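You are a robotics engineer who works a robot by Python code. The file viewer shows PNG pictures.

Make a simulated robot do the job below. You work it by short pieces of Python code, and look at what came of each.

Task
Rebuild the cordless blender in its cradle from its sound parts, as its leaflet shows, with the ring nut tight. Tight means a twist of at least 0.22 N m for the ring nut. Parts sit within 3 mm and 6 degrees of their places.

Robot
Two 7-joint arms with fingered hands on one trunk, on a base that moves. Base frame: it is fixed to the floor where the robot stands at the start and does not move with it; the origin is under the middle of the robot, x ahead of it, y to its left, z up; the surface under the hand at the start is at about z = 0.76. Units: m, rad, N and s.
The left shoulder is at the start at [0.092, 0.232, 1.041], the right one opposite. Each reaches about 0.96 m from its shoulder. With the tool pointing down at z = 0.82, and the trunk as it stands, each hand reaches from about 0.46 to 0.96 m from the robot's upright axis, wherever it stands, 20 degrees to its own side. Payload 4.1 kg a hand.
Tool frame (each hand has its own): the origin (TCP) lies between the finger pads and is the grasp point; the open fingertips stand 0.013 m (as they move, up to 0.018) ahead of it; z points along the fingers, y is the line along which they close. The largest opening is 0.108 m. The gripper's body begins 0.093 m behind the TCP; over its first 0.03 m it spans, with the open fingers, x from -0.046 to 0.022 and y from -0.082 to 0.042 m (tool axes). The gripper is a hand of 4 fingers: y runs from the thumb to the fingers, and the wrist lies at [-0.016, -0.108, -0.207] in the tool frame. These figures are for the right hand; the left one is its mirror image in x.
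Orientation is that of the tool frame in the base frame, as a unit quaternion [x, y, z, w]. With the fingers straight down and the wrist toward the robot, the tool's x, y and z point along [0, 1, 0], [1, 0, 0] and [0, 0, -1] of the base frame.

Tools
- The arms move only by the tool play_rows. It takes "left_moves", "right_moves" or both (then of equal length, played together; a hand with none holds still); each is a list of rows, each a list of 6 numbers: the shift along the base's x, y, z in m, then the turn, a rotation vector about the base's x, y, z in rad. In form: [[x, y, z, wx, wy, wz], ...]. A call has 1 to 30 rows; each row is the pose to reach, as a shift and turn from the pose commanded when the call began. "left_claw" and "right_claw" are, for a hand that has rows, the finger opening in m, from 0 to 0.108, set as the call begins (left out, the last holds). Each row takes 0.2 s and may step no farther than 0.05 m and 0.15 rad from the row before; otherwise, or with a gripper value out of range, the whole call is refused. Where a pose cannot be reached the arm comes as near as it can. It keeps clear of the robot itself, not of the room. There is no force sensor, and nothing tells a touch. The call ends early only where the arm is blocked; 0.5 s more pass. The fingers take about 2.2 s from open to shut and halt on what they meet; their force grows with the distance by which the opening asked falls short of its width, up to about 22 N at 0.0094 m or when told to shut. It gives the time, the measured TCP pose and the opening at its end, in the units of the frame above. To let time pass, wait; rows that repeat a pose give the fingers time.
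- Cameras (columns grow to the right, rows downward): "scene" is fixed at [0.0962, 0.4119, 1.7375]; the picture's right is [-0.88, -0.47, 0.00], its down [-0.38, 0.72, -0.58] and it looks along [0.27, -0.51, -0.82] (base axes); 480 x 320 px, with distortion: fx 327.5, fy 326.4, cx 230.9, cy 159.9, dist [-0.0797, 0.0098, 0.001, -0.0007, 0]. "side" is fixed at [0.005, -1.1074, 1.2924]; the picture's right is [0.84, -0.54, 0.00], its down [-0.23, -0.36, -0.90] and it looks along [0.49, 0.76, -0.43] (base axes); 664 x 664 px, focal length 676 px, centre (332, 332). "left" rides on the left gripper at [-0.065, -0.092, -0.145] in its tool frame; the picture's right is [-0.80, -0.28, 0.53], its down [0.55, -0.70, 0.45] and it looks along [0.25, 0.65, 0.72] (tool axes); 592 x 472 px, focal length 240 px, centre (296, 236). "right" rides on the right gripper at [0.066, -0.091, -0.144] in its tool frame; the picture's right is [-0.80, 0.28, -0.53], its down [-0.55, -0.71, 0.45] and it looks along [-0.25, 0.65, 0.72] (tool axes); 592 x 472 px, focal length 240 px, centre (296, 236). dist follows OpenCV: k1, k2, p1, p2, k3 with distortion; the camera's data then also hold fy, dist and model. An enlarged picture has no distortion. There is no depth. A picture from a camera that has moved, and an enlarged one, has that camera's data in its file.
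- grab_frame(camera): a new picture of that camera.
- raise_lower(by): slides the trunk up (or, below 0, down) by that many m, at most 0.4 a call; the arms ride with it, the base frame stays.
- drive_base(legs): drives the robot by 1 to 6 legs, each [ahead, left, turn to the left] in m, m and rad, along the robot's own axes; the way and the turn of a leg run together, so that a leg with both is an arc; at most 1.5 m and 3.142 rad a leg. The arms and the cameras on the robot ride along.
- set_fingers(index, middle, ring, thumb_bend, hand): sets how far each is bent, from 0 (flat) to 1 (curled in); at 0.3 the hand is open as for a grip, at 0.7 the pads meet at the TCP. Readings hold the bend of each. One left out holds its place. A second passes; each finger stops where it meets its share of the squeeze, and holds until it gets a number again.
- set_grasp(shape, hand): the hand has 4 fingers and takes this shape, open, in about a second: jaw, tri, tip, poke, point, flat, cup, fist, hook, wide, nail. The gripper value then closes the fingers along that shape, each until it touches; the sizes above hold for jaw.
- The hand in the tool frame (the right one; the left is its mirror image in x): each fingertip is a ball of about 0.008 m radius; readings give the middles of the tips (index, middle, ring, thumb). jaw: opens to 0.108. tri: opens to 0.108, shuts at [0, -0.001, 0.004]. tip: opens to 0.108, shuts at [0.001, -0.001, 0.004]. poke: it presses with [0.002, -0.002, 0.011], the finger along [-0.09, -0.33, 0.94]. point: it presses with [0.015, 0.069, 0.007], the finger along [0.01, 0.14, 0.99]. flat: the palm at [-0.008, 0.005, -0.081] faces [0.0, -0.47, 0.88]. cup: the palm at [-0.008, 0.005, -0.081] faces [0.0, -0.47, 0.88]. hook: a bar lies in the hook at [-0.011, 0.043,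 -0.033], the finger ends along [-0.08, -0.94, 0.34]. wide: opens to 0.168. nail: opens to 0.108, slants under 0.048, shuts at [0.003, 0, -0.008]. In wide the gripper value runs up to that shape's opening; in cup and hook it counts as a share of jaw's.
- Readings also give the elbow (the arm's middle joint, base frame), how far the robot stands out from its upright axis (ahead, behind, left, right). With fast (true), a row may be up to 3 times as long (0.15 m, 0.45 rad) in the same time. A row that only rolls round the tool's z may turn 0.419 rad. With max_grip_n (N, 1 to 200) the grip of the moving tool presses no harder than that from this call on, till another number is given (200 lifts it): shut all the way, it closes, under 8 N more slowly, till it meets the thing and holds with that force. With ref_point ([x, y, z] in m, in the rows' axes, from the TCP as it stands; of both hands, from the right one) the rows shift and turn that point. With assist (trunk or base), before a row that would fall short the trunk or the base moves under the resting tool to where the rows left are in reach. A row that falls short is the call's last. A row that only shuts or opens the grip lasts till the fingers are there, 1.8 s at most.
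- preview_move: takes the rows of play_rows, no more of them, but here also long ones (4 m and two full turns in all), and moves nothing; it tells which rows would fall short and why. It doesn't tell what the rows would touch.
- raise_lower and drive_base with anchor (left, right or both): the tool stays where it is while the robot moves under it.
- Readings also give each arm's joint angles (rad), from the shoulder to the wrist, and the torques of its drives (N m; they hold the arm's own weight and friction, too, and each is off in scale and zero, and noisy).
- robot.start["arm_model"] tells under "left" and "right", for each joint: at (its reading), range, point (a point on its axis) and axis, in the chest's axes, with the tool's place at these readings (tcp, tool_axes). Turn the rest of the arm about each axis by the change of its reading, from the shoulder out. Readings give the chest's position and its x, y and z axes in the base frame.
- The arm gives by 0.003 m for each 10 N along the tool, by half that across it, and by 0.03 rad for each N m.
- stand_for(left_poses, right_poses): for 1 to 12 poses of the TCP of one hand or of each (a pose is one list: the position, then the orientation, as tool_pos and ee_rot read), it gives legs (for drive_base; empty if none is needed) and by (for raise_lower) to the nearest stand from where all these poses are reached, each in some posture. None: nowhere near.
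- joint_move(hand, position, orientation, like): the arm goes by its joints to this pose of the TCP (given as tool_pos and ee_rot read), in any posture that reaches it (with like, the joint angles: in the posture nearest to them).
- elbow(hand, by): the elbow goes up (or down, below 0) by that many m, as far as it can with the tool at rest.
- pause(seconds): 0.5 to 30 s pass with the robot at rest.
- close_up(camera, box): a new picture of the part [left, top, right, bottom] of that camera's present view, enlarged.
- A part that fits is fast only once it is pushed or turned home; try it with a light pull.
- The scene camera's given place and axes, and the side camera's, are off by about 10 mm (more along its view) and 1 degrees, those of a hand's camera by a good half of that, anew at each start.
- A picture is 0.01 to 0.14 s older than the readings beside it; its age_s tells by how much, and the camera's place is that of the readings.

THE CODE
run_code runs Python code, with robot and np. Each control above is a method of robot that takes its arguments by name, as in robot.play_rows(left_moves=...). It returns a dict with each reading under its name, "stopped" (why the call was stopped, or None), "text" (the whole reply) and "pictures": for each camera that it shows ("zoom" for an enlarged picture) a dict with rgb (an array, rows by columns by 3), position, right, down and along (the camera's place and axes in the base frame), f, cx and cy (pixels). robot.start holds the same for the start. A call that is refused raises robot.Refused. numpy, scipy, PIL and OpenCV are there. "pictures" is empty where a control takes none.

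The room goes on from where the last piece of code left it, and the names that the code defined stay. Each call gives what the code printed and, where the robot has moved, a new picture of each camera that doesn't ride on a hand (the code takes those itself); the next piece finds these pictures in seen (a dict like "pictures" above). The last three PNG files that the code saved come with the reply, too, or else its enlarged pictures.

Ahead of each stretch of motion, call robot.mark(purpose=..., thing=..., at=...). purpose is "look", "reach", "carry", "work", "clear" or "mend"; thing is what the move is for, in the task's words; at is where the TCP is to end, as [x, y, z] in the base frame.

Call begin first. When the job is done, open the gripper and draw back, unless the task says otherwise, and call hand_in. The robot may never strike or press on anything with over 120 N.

Request:
begin()

```text
The code runs in /workdir/runs/start0.
t: 0.0
left_tool_pos: [0.6748, -0.0291, 1.0218]
left_ee_rot: [0.707, 0.708, 0.0, -0.001]
left_width: 0.1076
left_shape: jaw
left_bend: [0.3, 0.3, 0.3, 0.3]
left_fingertips: [[-0.009, 0.0616, 0.0038], [0.0092, 0.0618, 0.0041], [0.0279, 0.0624, -0.0004], [0.0075, -0.0607, 0.0017]]
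left_joint angles: [1.662, 0.585, -1.047, 1.724, 1.124, -1.719, 1.396]
left_joint torques: [32.24, 12.02, 6.3, 0.65, -2.1, 0.83, -0.43]
left_elbow: [0.4632, 0.2972, 1.113]
right_tool_pos: [0.4574, -0.4966, 1.0109]
right_ee_rot: [0.707, 0.707, 0.0, -0.001]
right_width: 0.1077
right_shape: jaw
right_bend: [0.3, 0.3, 0.3, 0.3]
right_fingertips: [[0.0093, 0.0607, 0.0041], [-0.0099, 0.0618, 0.0034], [-0.028, 0.062, -0.0006], [-0.0076, -0.0604, 0.0014]]
right_joint angles: [0.309, 2.564, -0.747, 1.976, -0.358, 0.508, 2.632]
right_joint torques: [7.39, 14.52, 5.72, -6.55, 1.16, -0.7, 0.04]
right_elbow: [0.0317, -0.4679, 1.3251]
trunk travel left (down, up): [-0.525, 0.415]
robot x, y, heading: [0.0028, -0.0022, -0.001]
stands out: [0.756, 0.289, 0.357, 0.625]
chest position: [0.0037, -0.0018, 1.0171]
chest axes: [[1.0, 0.0, -0.0033], [0.0, 1.0, 0.0017], [0.0033, -0.0017, 1.0]]
at 0 s; pictures: scene, side
```

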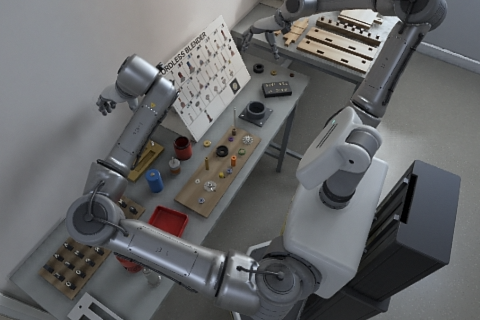

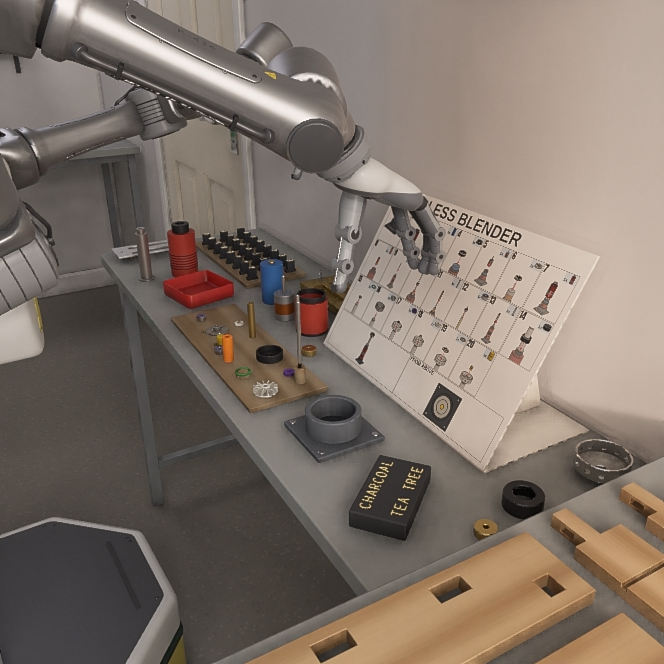

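```python
from PIL import Image
import os
print(robot.start.keys())
print(robot.start['text'] if 'text' in robot.start else '')
def save(p,name,scale=1):
    im=Image.fromarray(p['rgb'])
    if scale!=1: im=im.resize((int(im.width*scale),int(im.height*scale)),Image.LANCZOS)
    im.save(name)
def zoom(cam,box,name=None):
    r=robot.close_up(camera=cam,box=box)
    p=r['pictures']['zoom']
    if name: save(p,name)
    return p
p=zoom('side',[320,190,610,480],'a.png'); print(p['rgb'].shape, {k:v for k,v in p.items() if k!='rgb'})
p=zoom('scene',[150,10,270,140],'b.png'); print(p['rgb'].shape, {k:v for k,v in p.items() if k!='rgb'})
r=robot.grab_frame(camera='right'); save(r['pictures']['right'],'c.png')
```

```text
dict_keys(['stopped', 'text', 't', 'left_tool_pos', 'left_ee_rot', 'left_width', 'left_shape', 'left_bend', 'left_fingertips', 'left_joint angles', 'left_joint torques', 'left_elbow', 'right_tool_pos', 'right_ee_rot', 'right_width', 'right_shape', 'right_bend', 'right_fingertips', 'right_joint angles', 'right_joint torques', 'right_elbow', 'trunk travel left (down, up)', 'robot x, y, heading', 'stands out', 'chest position', 'chest axes', 'pictures', 'arm_model'])
t: 0.0
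left_tool_pos: [0.6748, -0.0291, 1.0218]
left_ee_rot: [0.707, 0.708, 0.0, -0.001]
left_width: 0.1076
left_shape: jaw
left_bend: [0.3, 0.3, 0.3, 0.3]
left_fingertips: [[-0.009, 0.0616, 0.0038], [0.0092, 0.0618, 0.0041], [0.0279, 0.0624, -0.0004], [0.0075, -0.0607, 0.0017]]
left_joint angles: [1.662, 0.585, -1.047, 1.724, 1.124, -1.719, 1.396]
left_joint torques: [32.24, 12.02, 6.3, 0.65, -2.1, 0.83, -0.43]
left_elbow: [0.4632, 0.2972, 1.113]
right_tool_pos: [0.4574, -0.4966, 1.0109]
right_ee_rot: [0.707, 0.707, 0.0, -0.001]
right_width: 0.1077
right_shape: jaw
right_bend: [0.3, 0.3, 0.3, 0.3]
right_fingertips: [[0.0093, 0.0607, 0.0041], [-0.0099, 0.0618, 0.0034], [-0.028, 0.062, -0.0006], [-0.0076, -0.0604, 0.0014]]
right_joint angles: [0.309, 2.564, -0.747, 1.976, -0.358, 0.508, 2.632]
right_joint torques: [7.39, 14.52, 5.72, -6.55, 1.16, -0.7, 0.04]
right_elbow: [0.0317, -0.4679, 1.3251]
trunk travel left (down, up): [-0.525, 0.415]
robot x, y, heading: [0.0028, -0.0022, -0.001]
stands out: [0.756, 0.289, 0.357, 0.625]
chest position: [0.0037, -0.0018, 1.0171]
chest axes: [[1.0, 0.0, -0.0033], [0.0, 1.0, 0.0017], [0.0033, -0.0017, 1.0]]
(664, 664, 3) {'position': array([ 0.005 , -1.1074,  1.2924]), 'right': array([ 0.8433, -0.5374,  0.    ]), 'down': array([-0.2314, -0.3631, -0.9026]), 'along': array([ 0.4851,  0.7612, -0.4305]), 'f': 1548.6, 'cx': 27.5, 'cy': 325.1, 'age_s': 0.088}
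(320, 480, 3) {'position': array([0.0962, 0.4119, 1.7375]), 'right': array([-0.8841, -0.4674,  0.    ]), 'down': array([-0.3817,  0.7219, -0.5772]), 'along': array([ 0.2698, -0.5103, -0.8166]), 'f': 782.1, 'cx': 291.0, 'cy': 367.6, 'age_s': 0.081}
at 0 s; pictures: a.png, b.png, c.png
```

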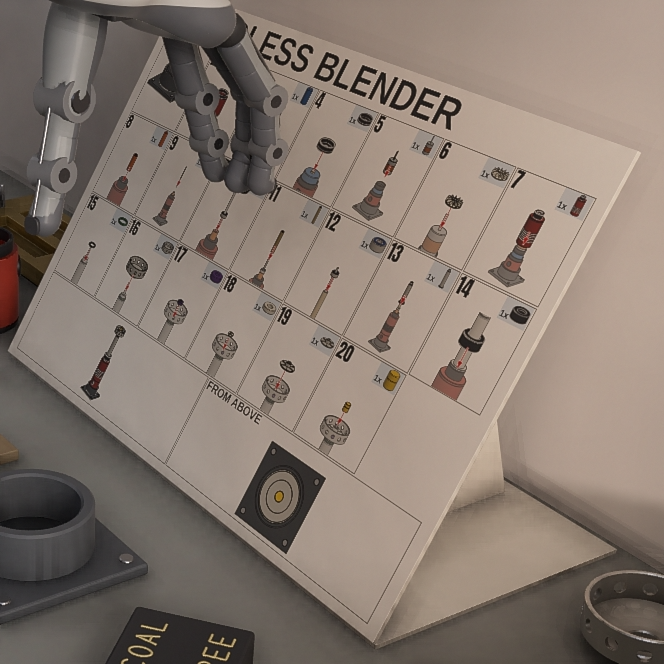

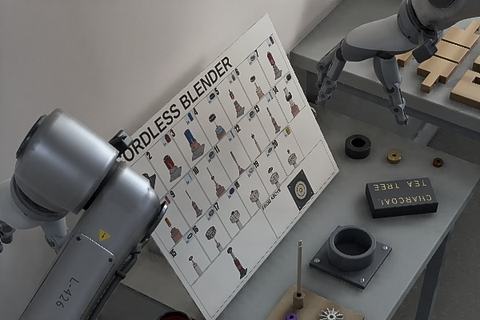

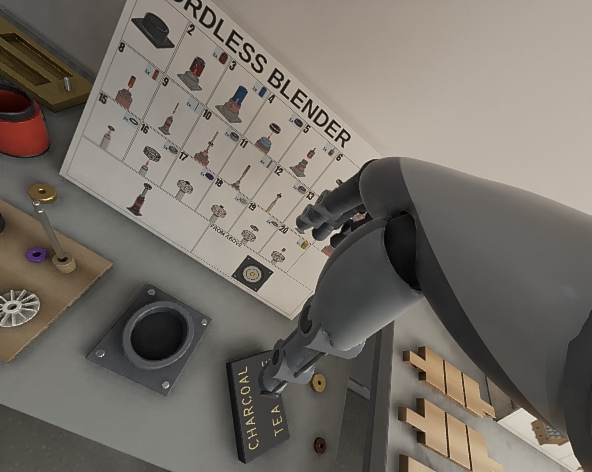

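```python
p=zoom('right',[105,0,215,88],'a.png'); print(p['rgb'].shape)
p=zoom('right',[160,45,270,133],'b.png')
p=zoom('right',[235,95,345,183],'c.png')
```

```text
(472, 592, 3)
at 0 s; pictures: a.png, b.png, c.png
```

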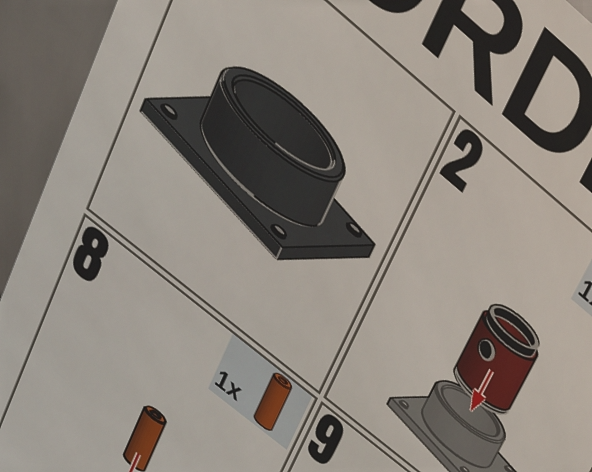

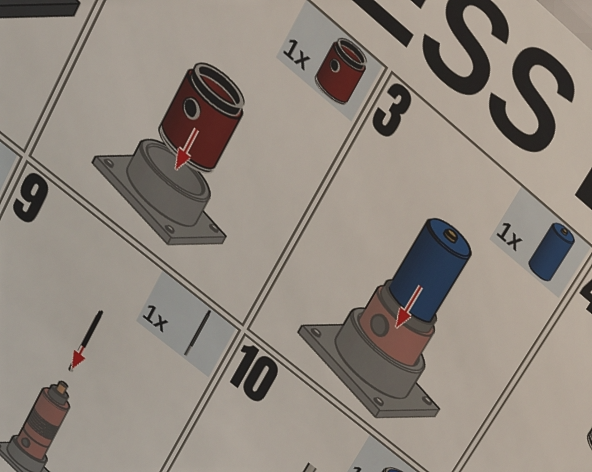

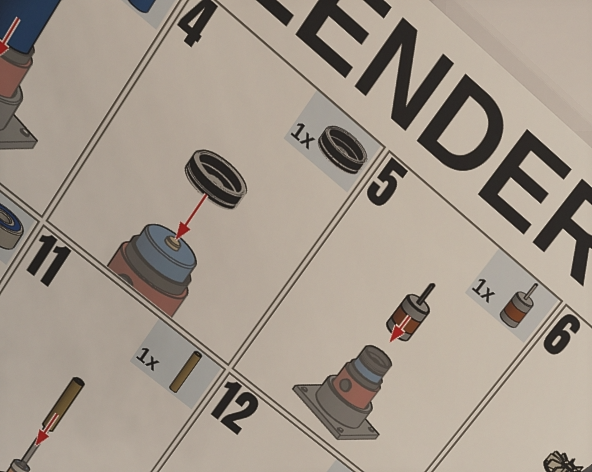

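```python
import cv2
from scipy.spatial.transform import Rotation as Rot
def ray(p,u,v):
    if 'dist' in p and p['dist'] is not None and np.any(np.array(p['dist'])!=0):
        K=np.array([[p['f'],0,p['cx']],[0,p.get('fy',p['f']),p['cy']],[0,0,1]])
        x,y=cv2.undistortPoints(np.array([[[u,v]]],float),K,np.array(p['dist'],float))[0,0]
    else:
        x=(u-p['cx'])/p['f']; y=(v-p['cy'])/p['f']
    d=np.array(p['along'])+x*np.array(p['right'])+y*np.array(p['down'])
    return np.array(p['position'],float),d/np.linalg.norm(d)
def proj(p,X):
    X=np.asarray(X,float); d=X-np.array(p['position'])
    z=d@np.array(p['along']); x=d@np.array(p['right'])/z; y=d@np.array(p['down'])/z
    if 'dist' in p and p['dist'] is not None:
        k1,k2,p1,p2,k3=p['dist']; r2=x*x+y*y; rad=1+k1*r2+k2*r2*r2+k3*r2**3
        x,y=x*rad+2*p1*x*y+p2*(r2+2*x*x), y*rad+p1*(r2+2*y*y)+2*p2*x*y
    return np.stack([p['cx']+p['f']*x,p['cy']+p.get('fy',p['f'])*y],-1)
def onz(p,u,v,z):
    o,d=ray(p,u,v); return o+d*(z-o[2])/d[2]
def tri(obs):
    A=np.zeros((3,3));b=np.zeros(3)
    for p,u,v in obs:
        o,d=ray(p,u,v); M=np.eye(3)-np.outer(d,d); A+=M;b+=M@o
    X=np.linalg.solve(A,b)
    return X,[np.round(proj(p,X)-[u,v],1) for p,u,v in obs]
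S=robot.start['pictures']['side']; C=robot.start['pictures']['scene']
R0=robot.grab_frame(camera='right')['pictures']['right']; L0=robot.grab_frame(camera='left')['pictures']['left']
print({k:v for k,v in C.items() if k!='rgb'}); print({k:v for k,v in R0.items() if k!='rgb'})
BL=tri([(S,324,345),(R0,61,174),(C,197,142)]);BR=tri([(S,485,471),(R0,293,320),(C,250,77)]);TR=tri([(S,600,257),(C,222,15)])
print(BL,BR,TR)
save(L0,'a.png',1.5)
p=zoom('side',[150,200,390,440],'b.png')
p=zoom('scene',[125,115,275,235],'c.png')
```

```text
{'position': array([0.0962, 0.4119, 1.7375]), 'right': array([-0.8841, -0.4674,  0.    ]), 'down': array([-0.3817,  0.7219, -0.5772]), 'along': array([ 0.2698, -0.5103, -0.8166]), 'f': 327.5, 'cx': 230.9, 'cy': 159.9, 'fy': 326.4, 'dist': array([-0.0797,  0.0098,  0.001 , -0.0007,  0.    ]), 'model': 'radial', 'age_s': 0.081}
{'position': array([ 0.3672, -0.4329,  1.1544]), 'right': array([ 0.2841, -0.7989,  0.5302]), 'down': array([-0.7061, -0.5484, -0.448 ]), 'along': array([ 0.6486, -0.2471, -0.7199]), 'f': 240.5, 'cx': 296.0, 'cy': 236.0, 'age_s': 0.022}
(array([ 0.56279073, -0.2042    ,  0.76611858]), [array([-0.6, -2.7]), array([6.1, 0.4]), array([0.9, 1.5])]) (array([ 0.54476655, -0.62440719,  0.7690529 ]), [array([ 1.8, -2.8]), array([ 2.5, -0.7]), array([0.7, 1.8])]) (array([ 0.68754333, -0.63388183,  1.02859042]), [array([ 1.7, -2.1]), array([0.2, 0.8])])
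at 0 s; pictures: a.png, b.png, c.png
```

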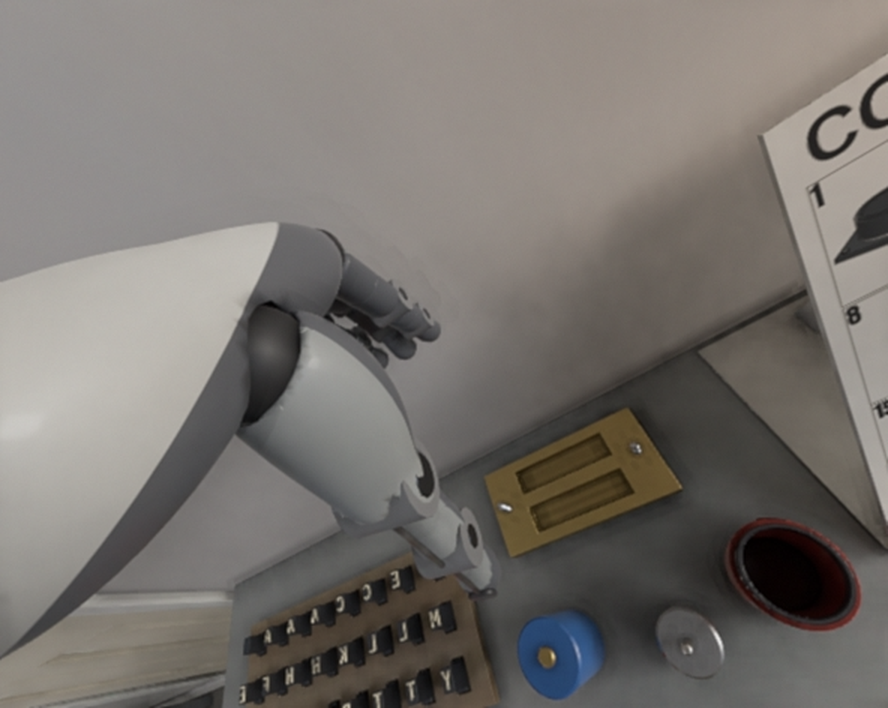

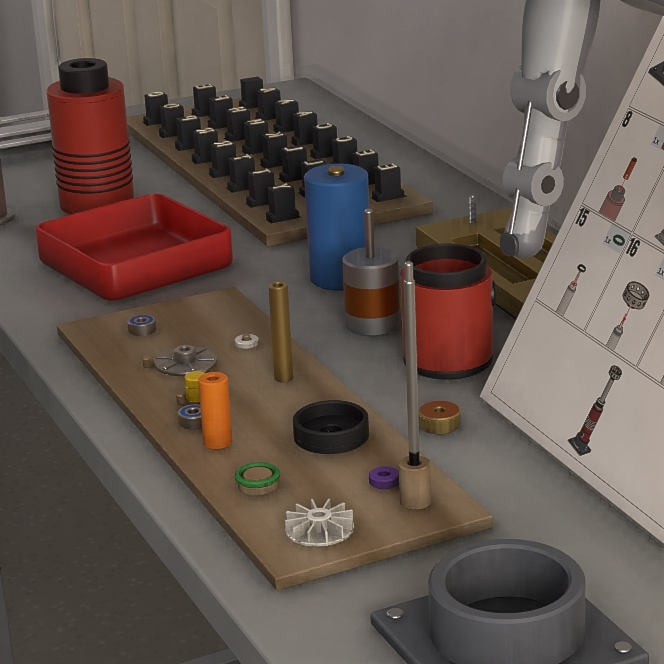

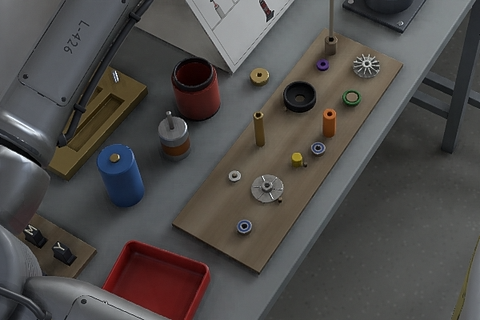

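```python
bl,br,tr=BL[0],BR[0],TR[0]
ex=br-bl; ey=tr-br
print(np.linalg.norm(ex),np.linalg.norm(ey),ex@ey)
def leaf(cam,P,u0,u1,v0,v1,W=900,pad=3):
    # u from left, v from top (0..1)
    pts=np.array([bl+ex*u+ey*(1-v) for u in (u0,u1) for v in (v0,v1)])
    px=proj(P,pts); lo=px.min(0)-pad; hi=px.max(0)+pad
    H,Wd=P['rgb'].shape[:2]
    box=[int(max(0,lo[0])),int(max(0,lo[1])),int(min(Wd,hi[0])),int(min(H,hi[1]))]
    z=zoom(cam,box)
    Hh=int(W*(v1-v0)*np.linalg.norm(ey)/((u1-u0)*np.linalg.norm(ex)))
    U,V=np.meshgrid(np.linspace(u0,u1,W),np.linspace(v0,v1,Hh))
    X=bl+U[...,None]*ex+(1-V[...,None])*ey
    m=proj(z,X).astype(np.float32)
    out=cv2.remap(z['rgb'],m[...,0],m[...,1],cv2.INTER_CUBIC)
    return np.clip(out*1.45,0,255).astype(np.uint8)
Image.fromarray(leaf('right',R0,0,1,0,1,1200)).save('a.png')
Image.fromarray(leaf('side',S,0,1,0,1,1200)).save('b.png')
```

```text
0.42060380762766697 0.29636919967981074 0.002169443966358781
at 0 s; pictures: a.png, b.png
```

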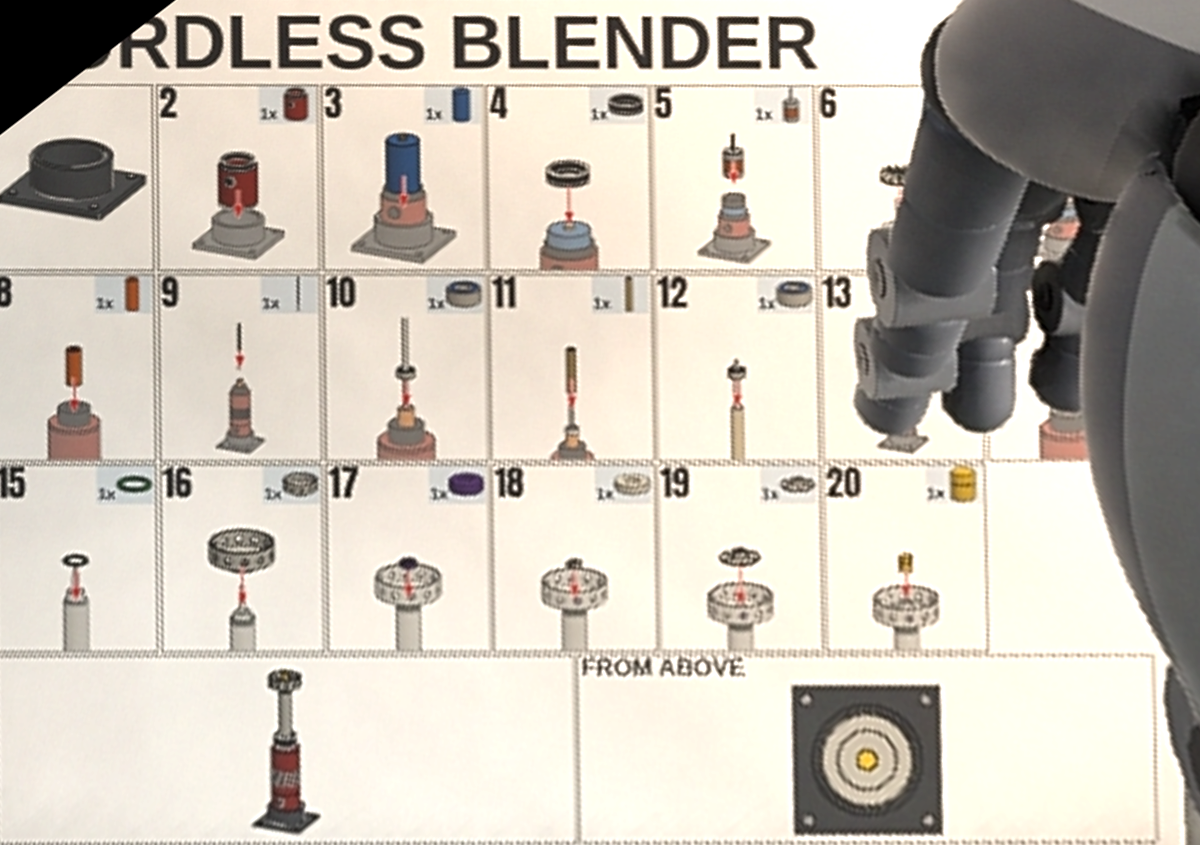

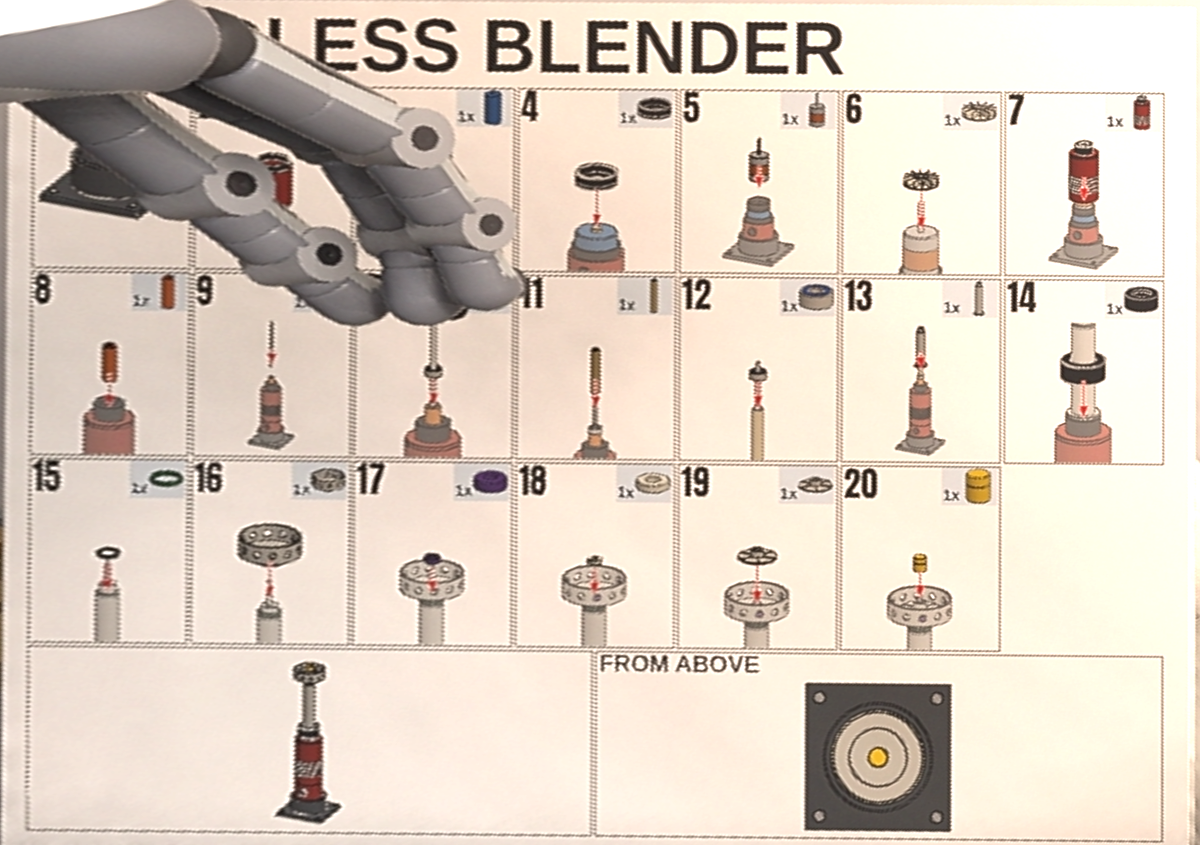

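```python
def panel(cam,P,n,W=440):
    r=(n-1)//7;c=(n-1)%7
    if cam=='side': u0=(28+c*162.5)/1200; u1=u0+166/1200; v0=(86+r*186)/845; v1=v0+192/845
    else: u0=(-12+c*166.2)/1200; u1=u0+170/1200; v0=(84+r*188)/845; v1=v0+194/845
    im=leaf(cam,P,u0,u1,v0,v1,W)
    return cv2.resize((im/1.45*1.2).astype(np.uint8),(W,int(W*1.15)))
def sheet(cam,P,ns,name,cols=3):
    ims=[panel(cam,P,n) for n in ns]
    while len(ims)%cols: ims.append(ims[0]*0)
    Image.fromarray(np.vstack([np.hstack(ims[i:i+cols]) for i in range(0,len(ims),cols)])).save(name)
sheet('side',S,[4,5,6,7,8,9],'a.png')
sheet('side',S,[10,11,12,13,14,15],'b.png')
sheet('side',S,[16,17,18,19,20],'c.png')
```

```text
at 0 s; pictures: a.png, b.png, c.png
```

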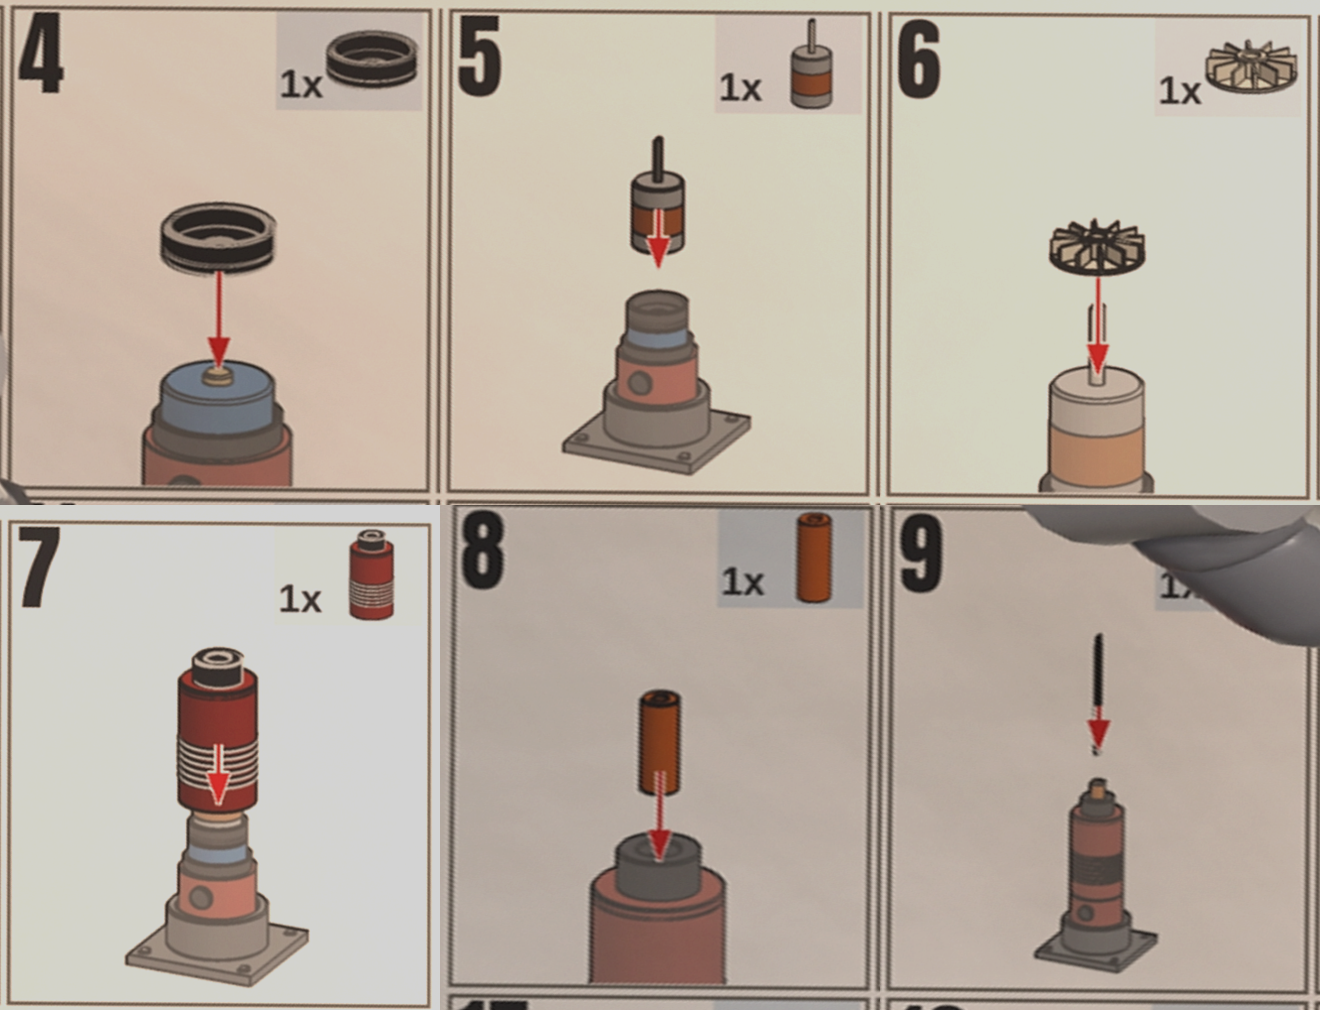

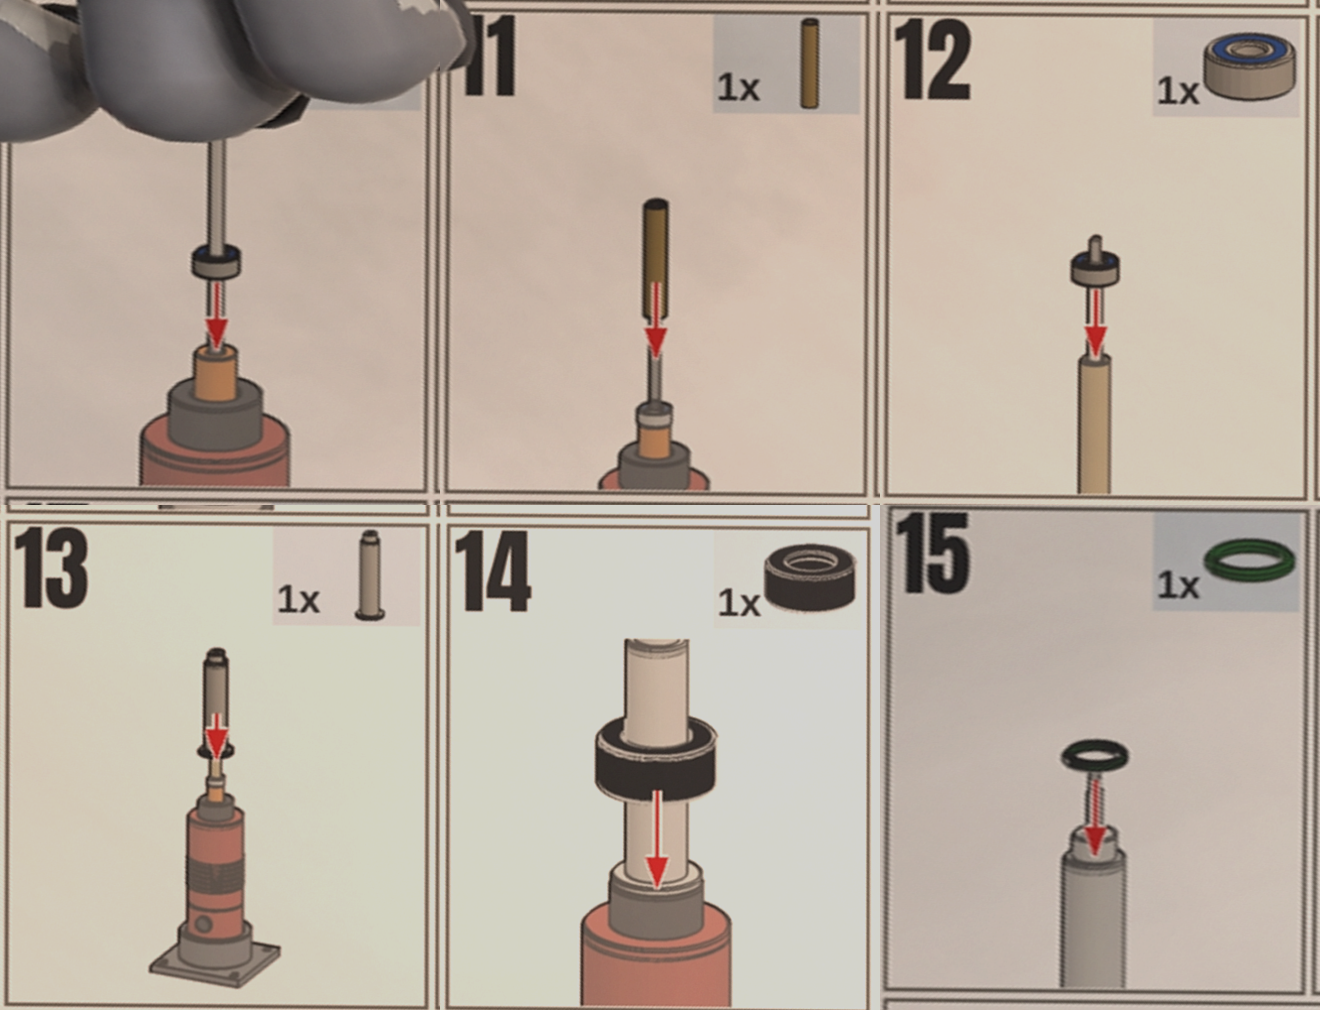

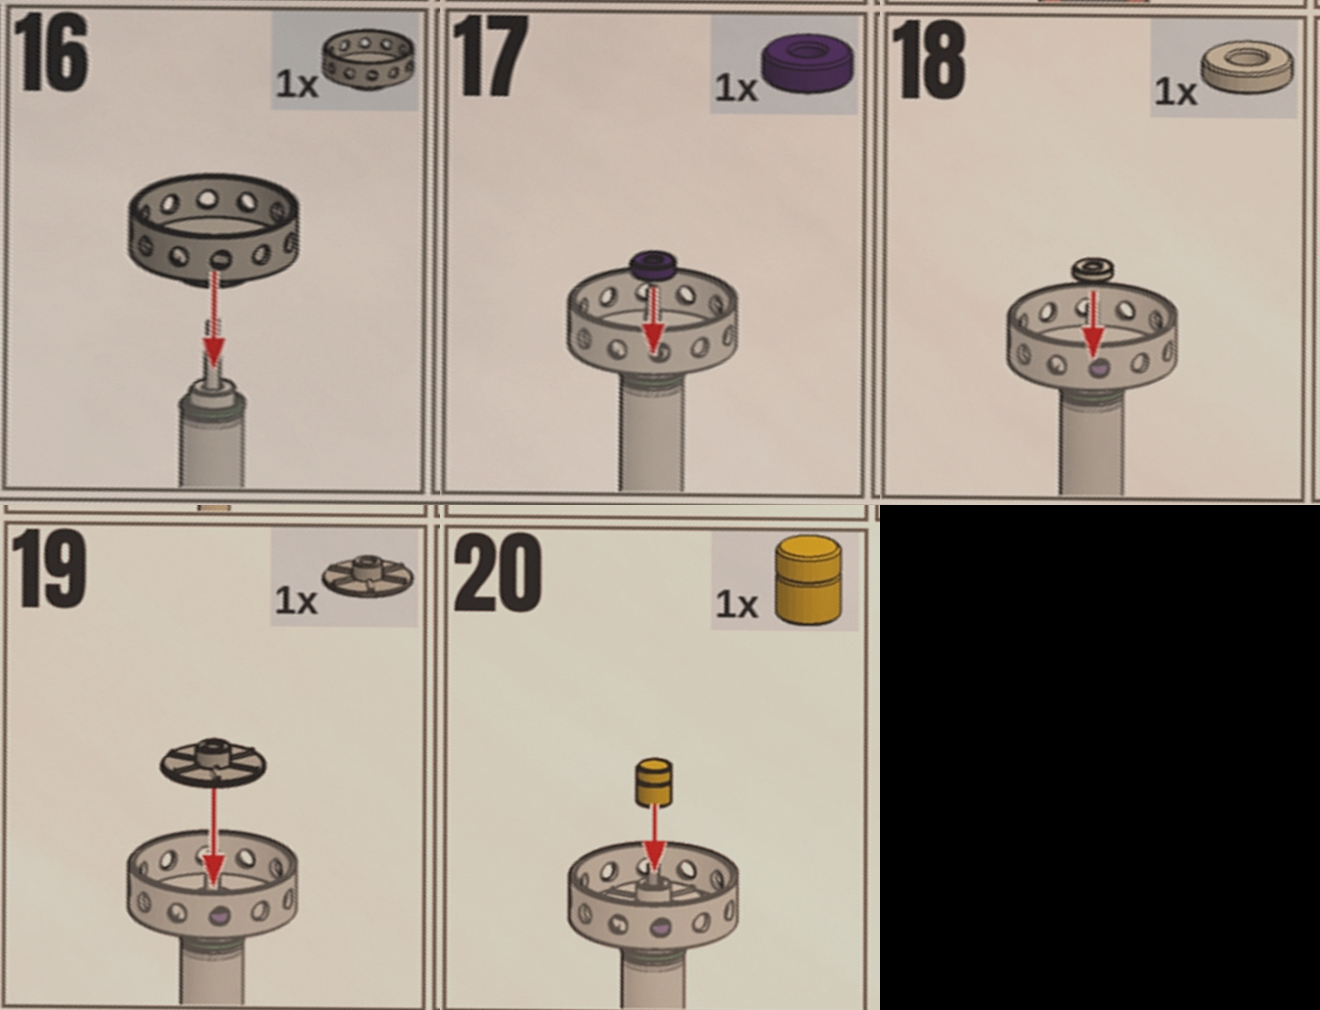

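```python
Z={}
Z['s1']=zoom('side',[170,290,280,400],'a.png')
Z['s2']=zoom('side',[220,290,335,405],'b.png')
Z['s3']=zoom('side',[460,420,640,600],'c.png')
```

```text
at 0 s; pictures: a.png, b.png, c.png
```

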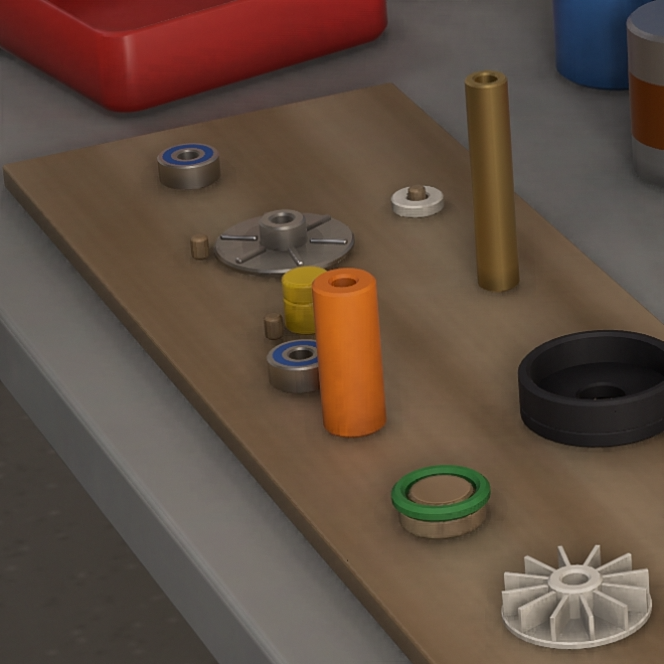

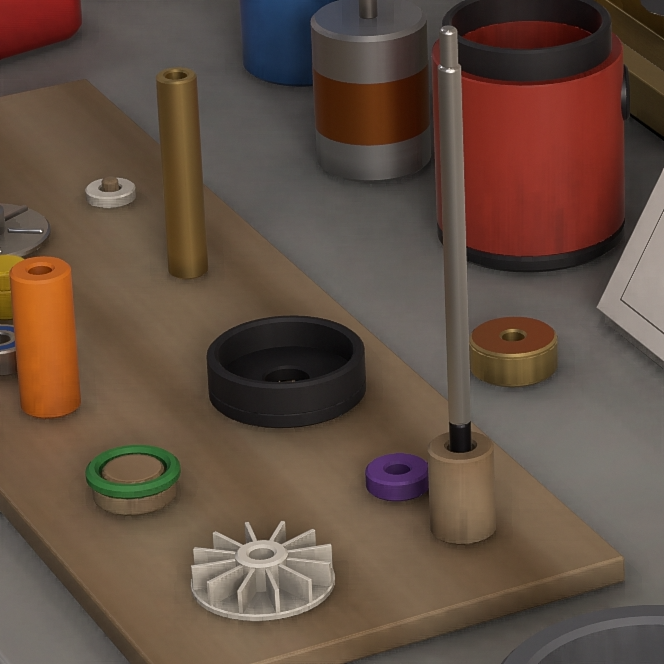

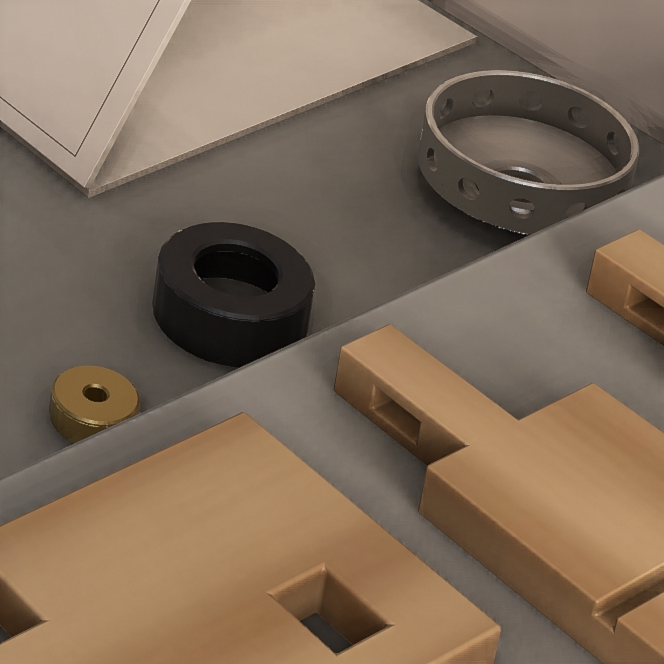

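```python
Z['s4']=zoom('side',[110,205,225,320],'a.png')
Z['s5']=zoom('side',[245,245,355,355],'b.png')
Z['s6']=zoom('side',[275,370,395,490],'c.png')
```

```text
at 0 s; pictures: a.png, b.png, c.png
```

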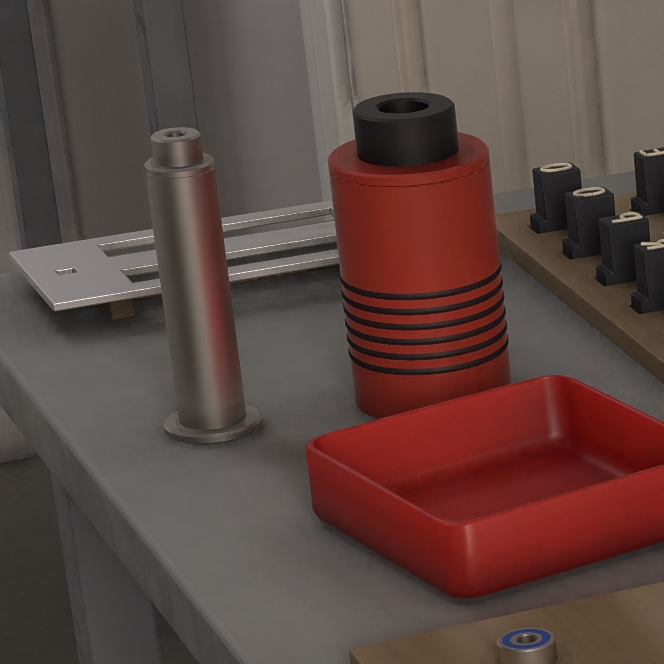

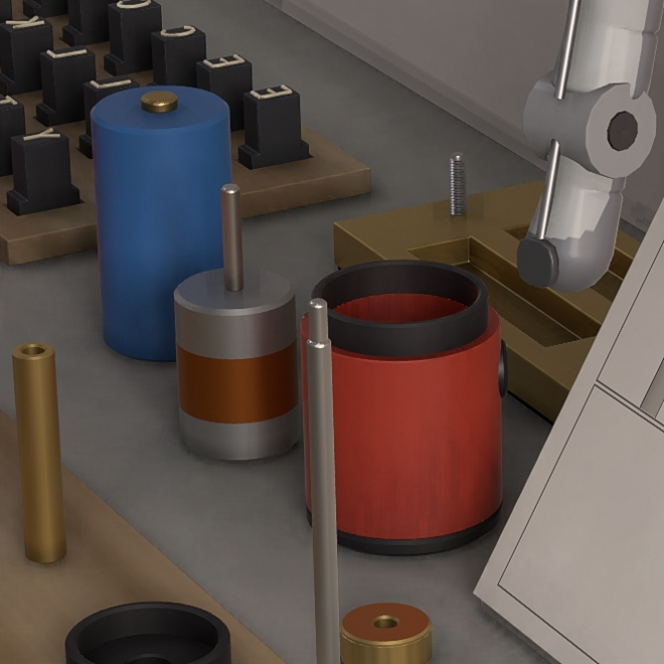

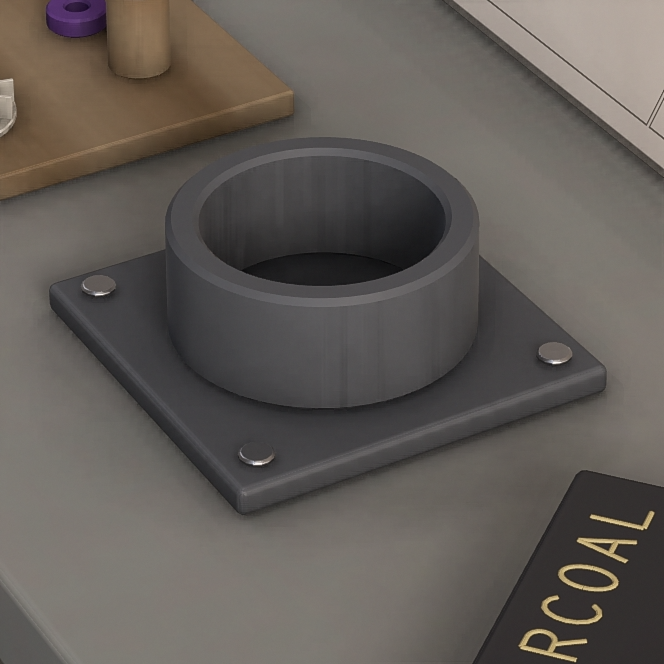

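```python
Z['c1']=zoom('scene',[180,120,270,180]); save(Z['c1'],'a.png',2)
Z['c2']=zoom('scene',[160,160,250,220]); save(Z['c2'],'b.png',2)
Z['c3']=zoom('scene',[90,200,240,300]); save(Z['c3'],'c.png',2)
```

```text
at 0 s; pictures: a.png, b.png, c.png
```

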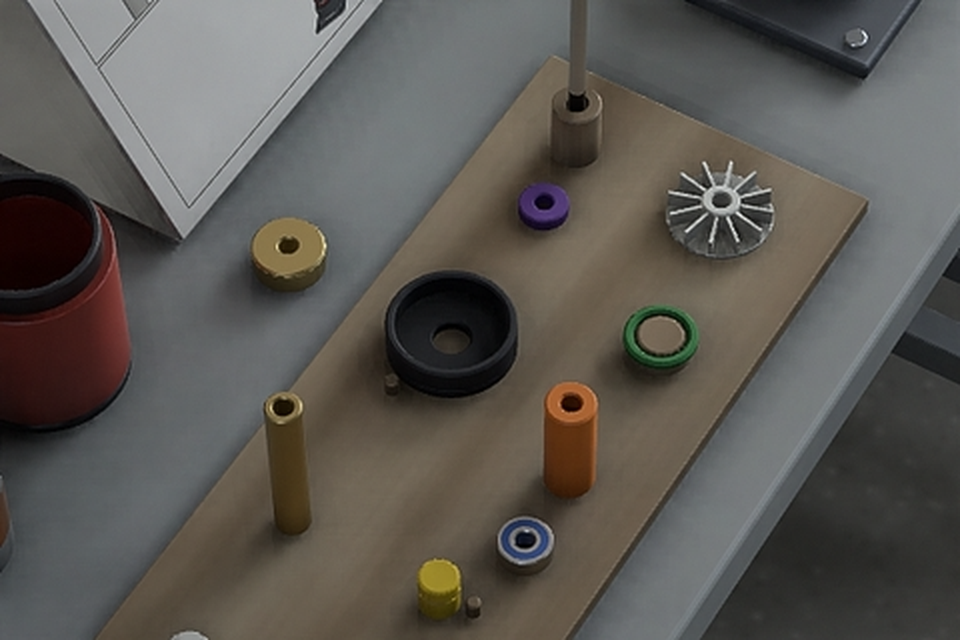

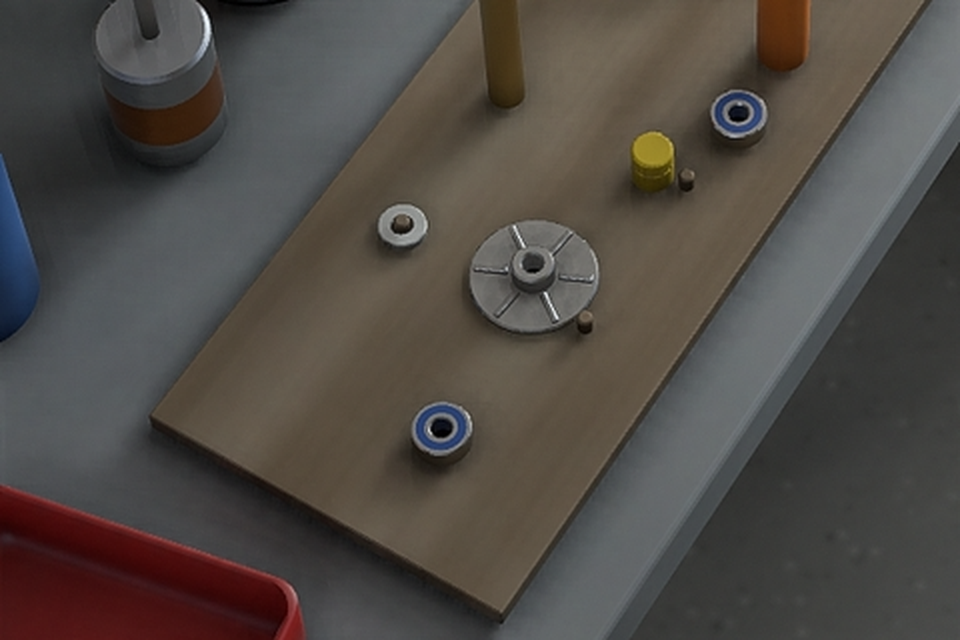

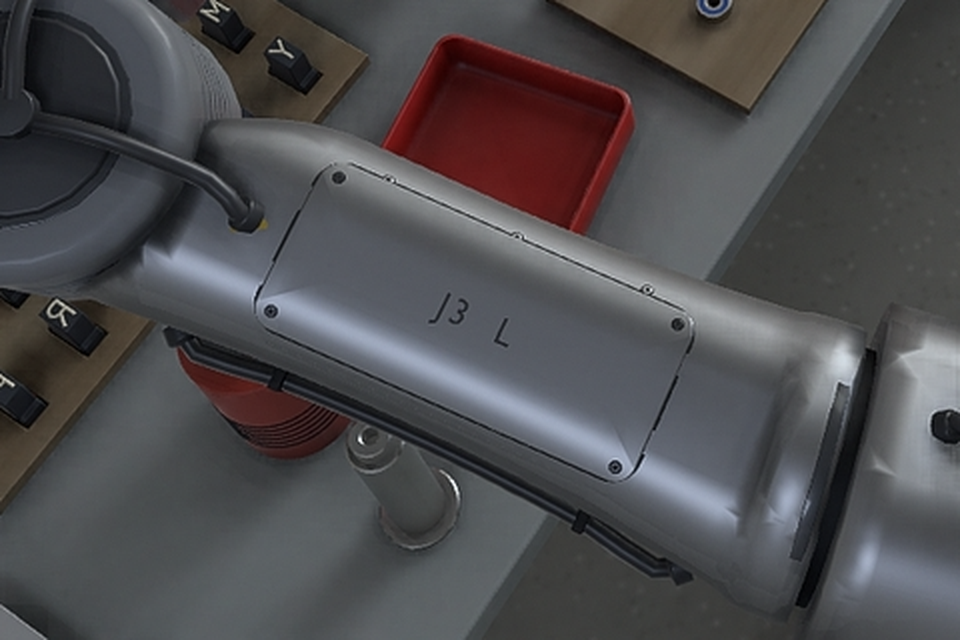

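```python
Z['r1']=zoom('right',[75,275,225,400]); save(Z['r1'],'a.png',2)
Z['r2']=zoom('right',[0,170,130,370]); save(Z['r2'],'b.png',2)
Z['c4']=zoom('scene',[215,55,320,135]); save(Z['c4'],'c.png',2)
```

```text
at 0 s; pictures: a.png, b.png, c.png
```

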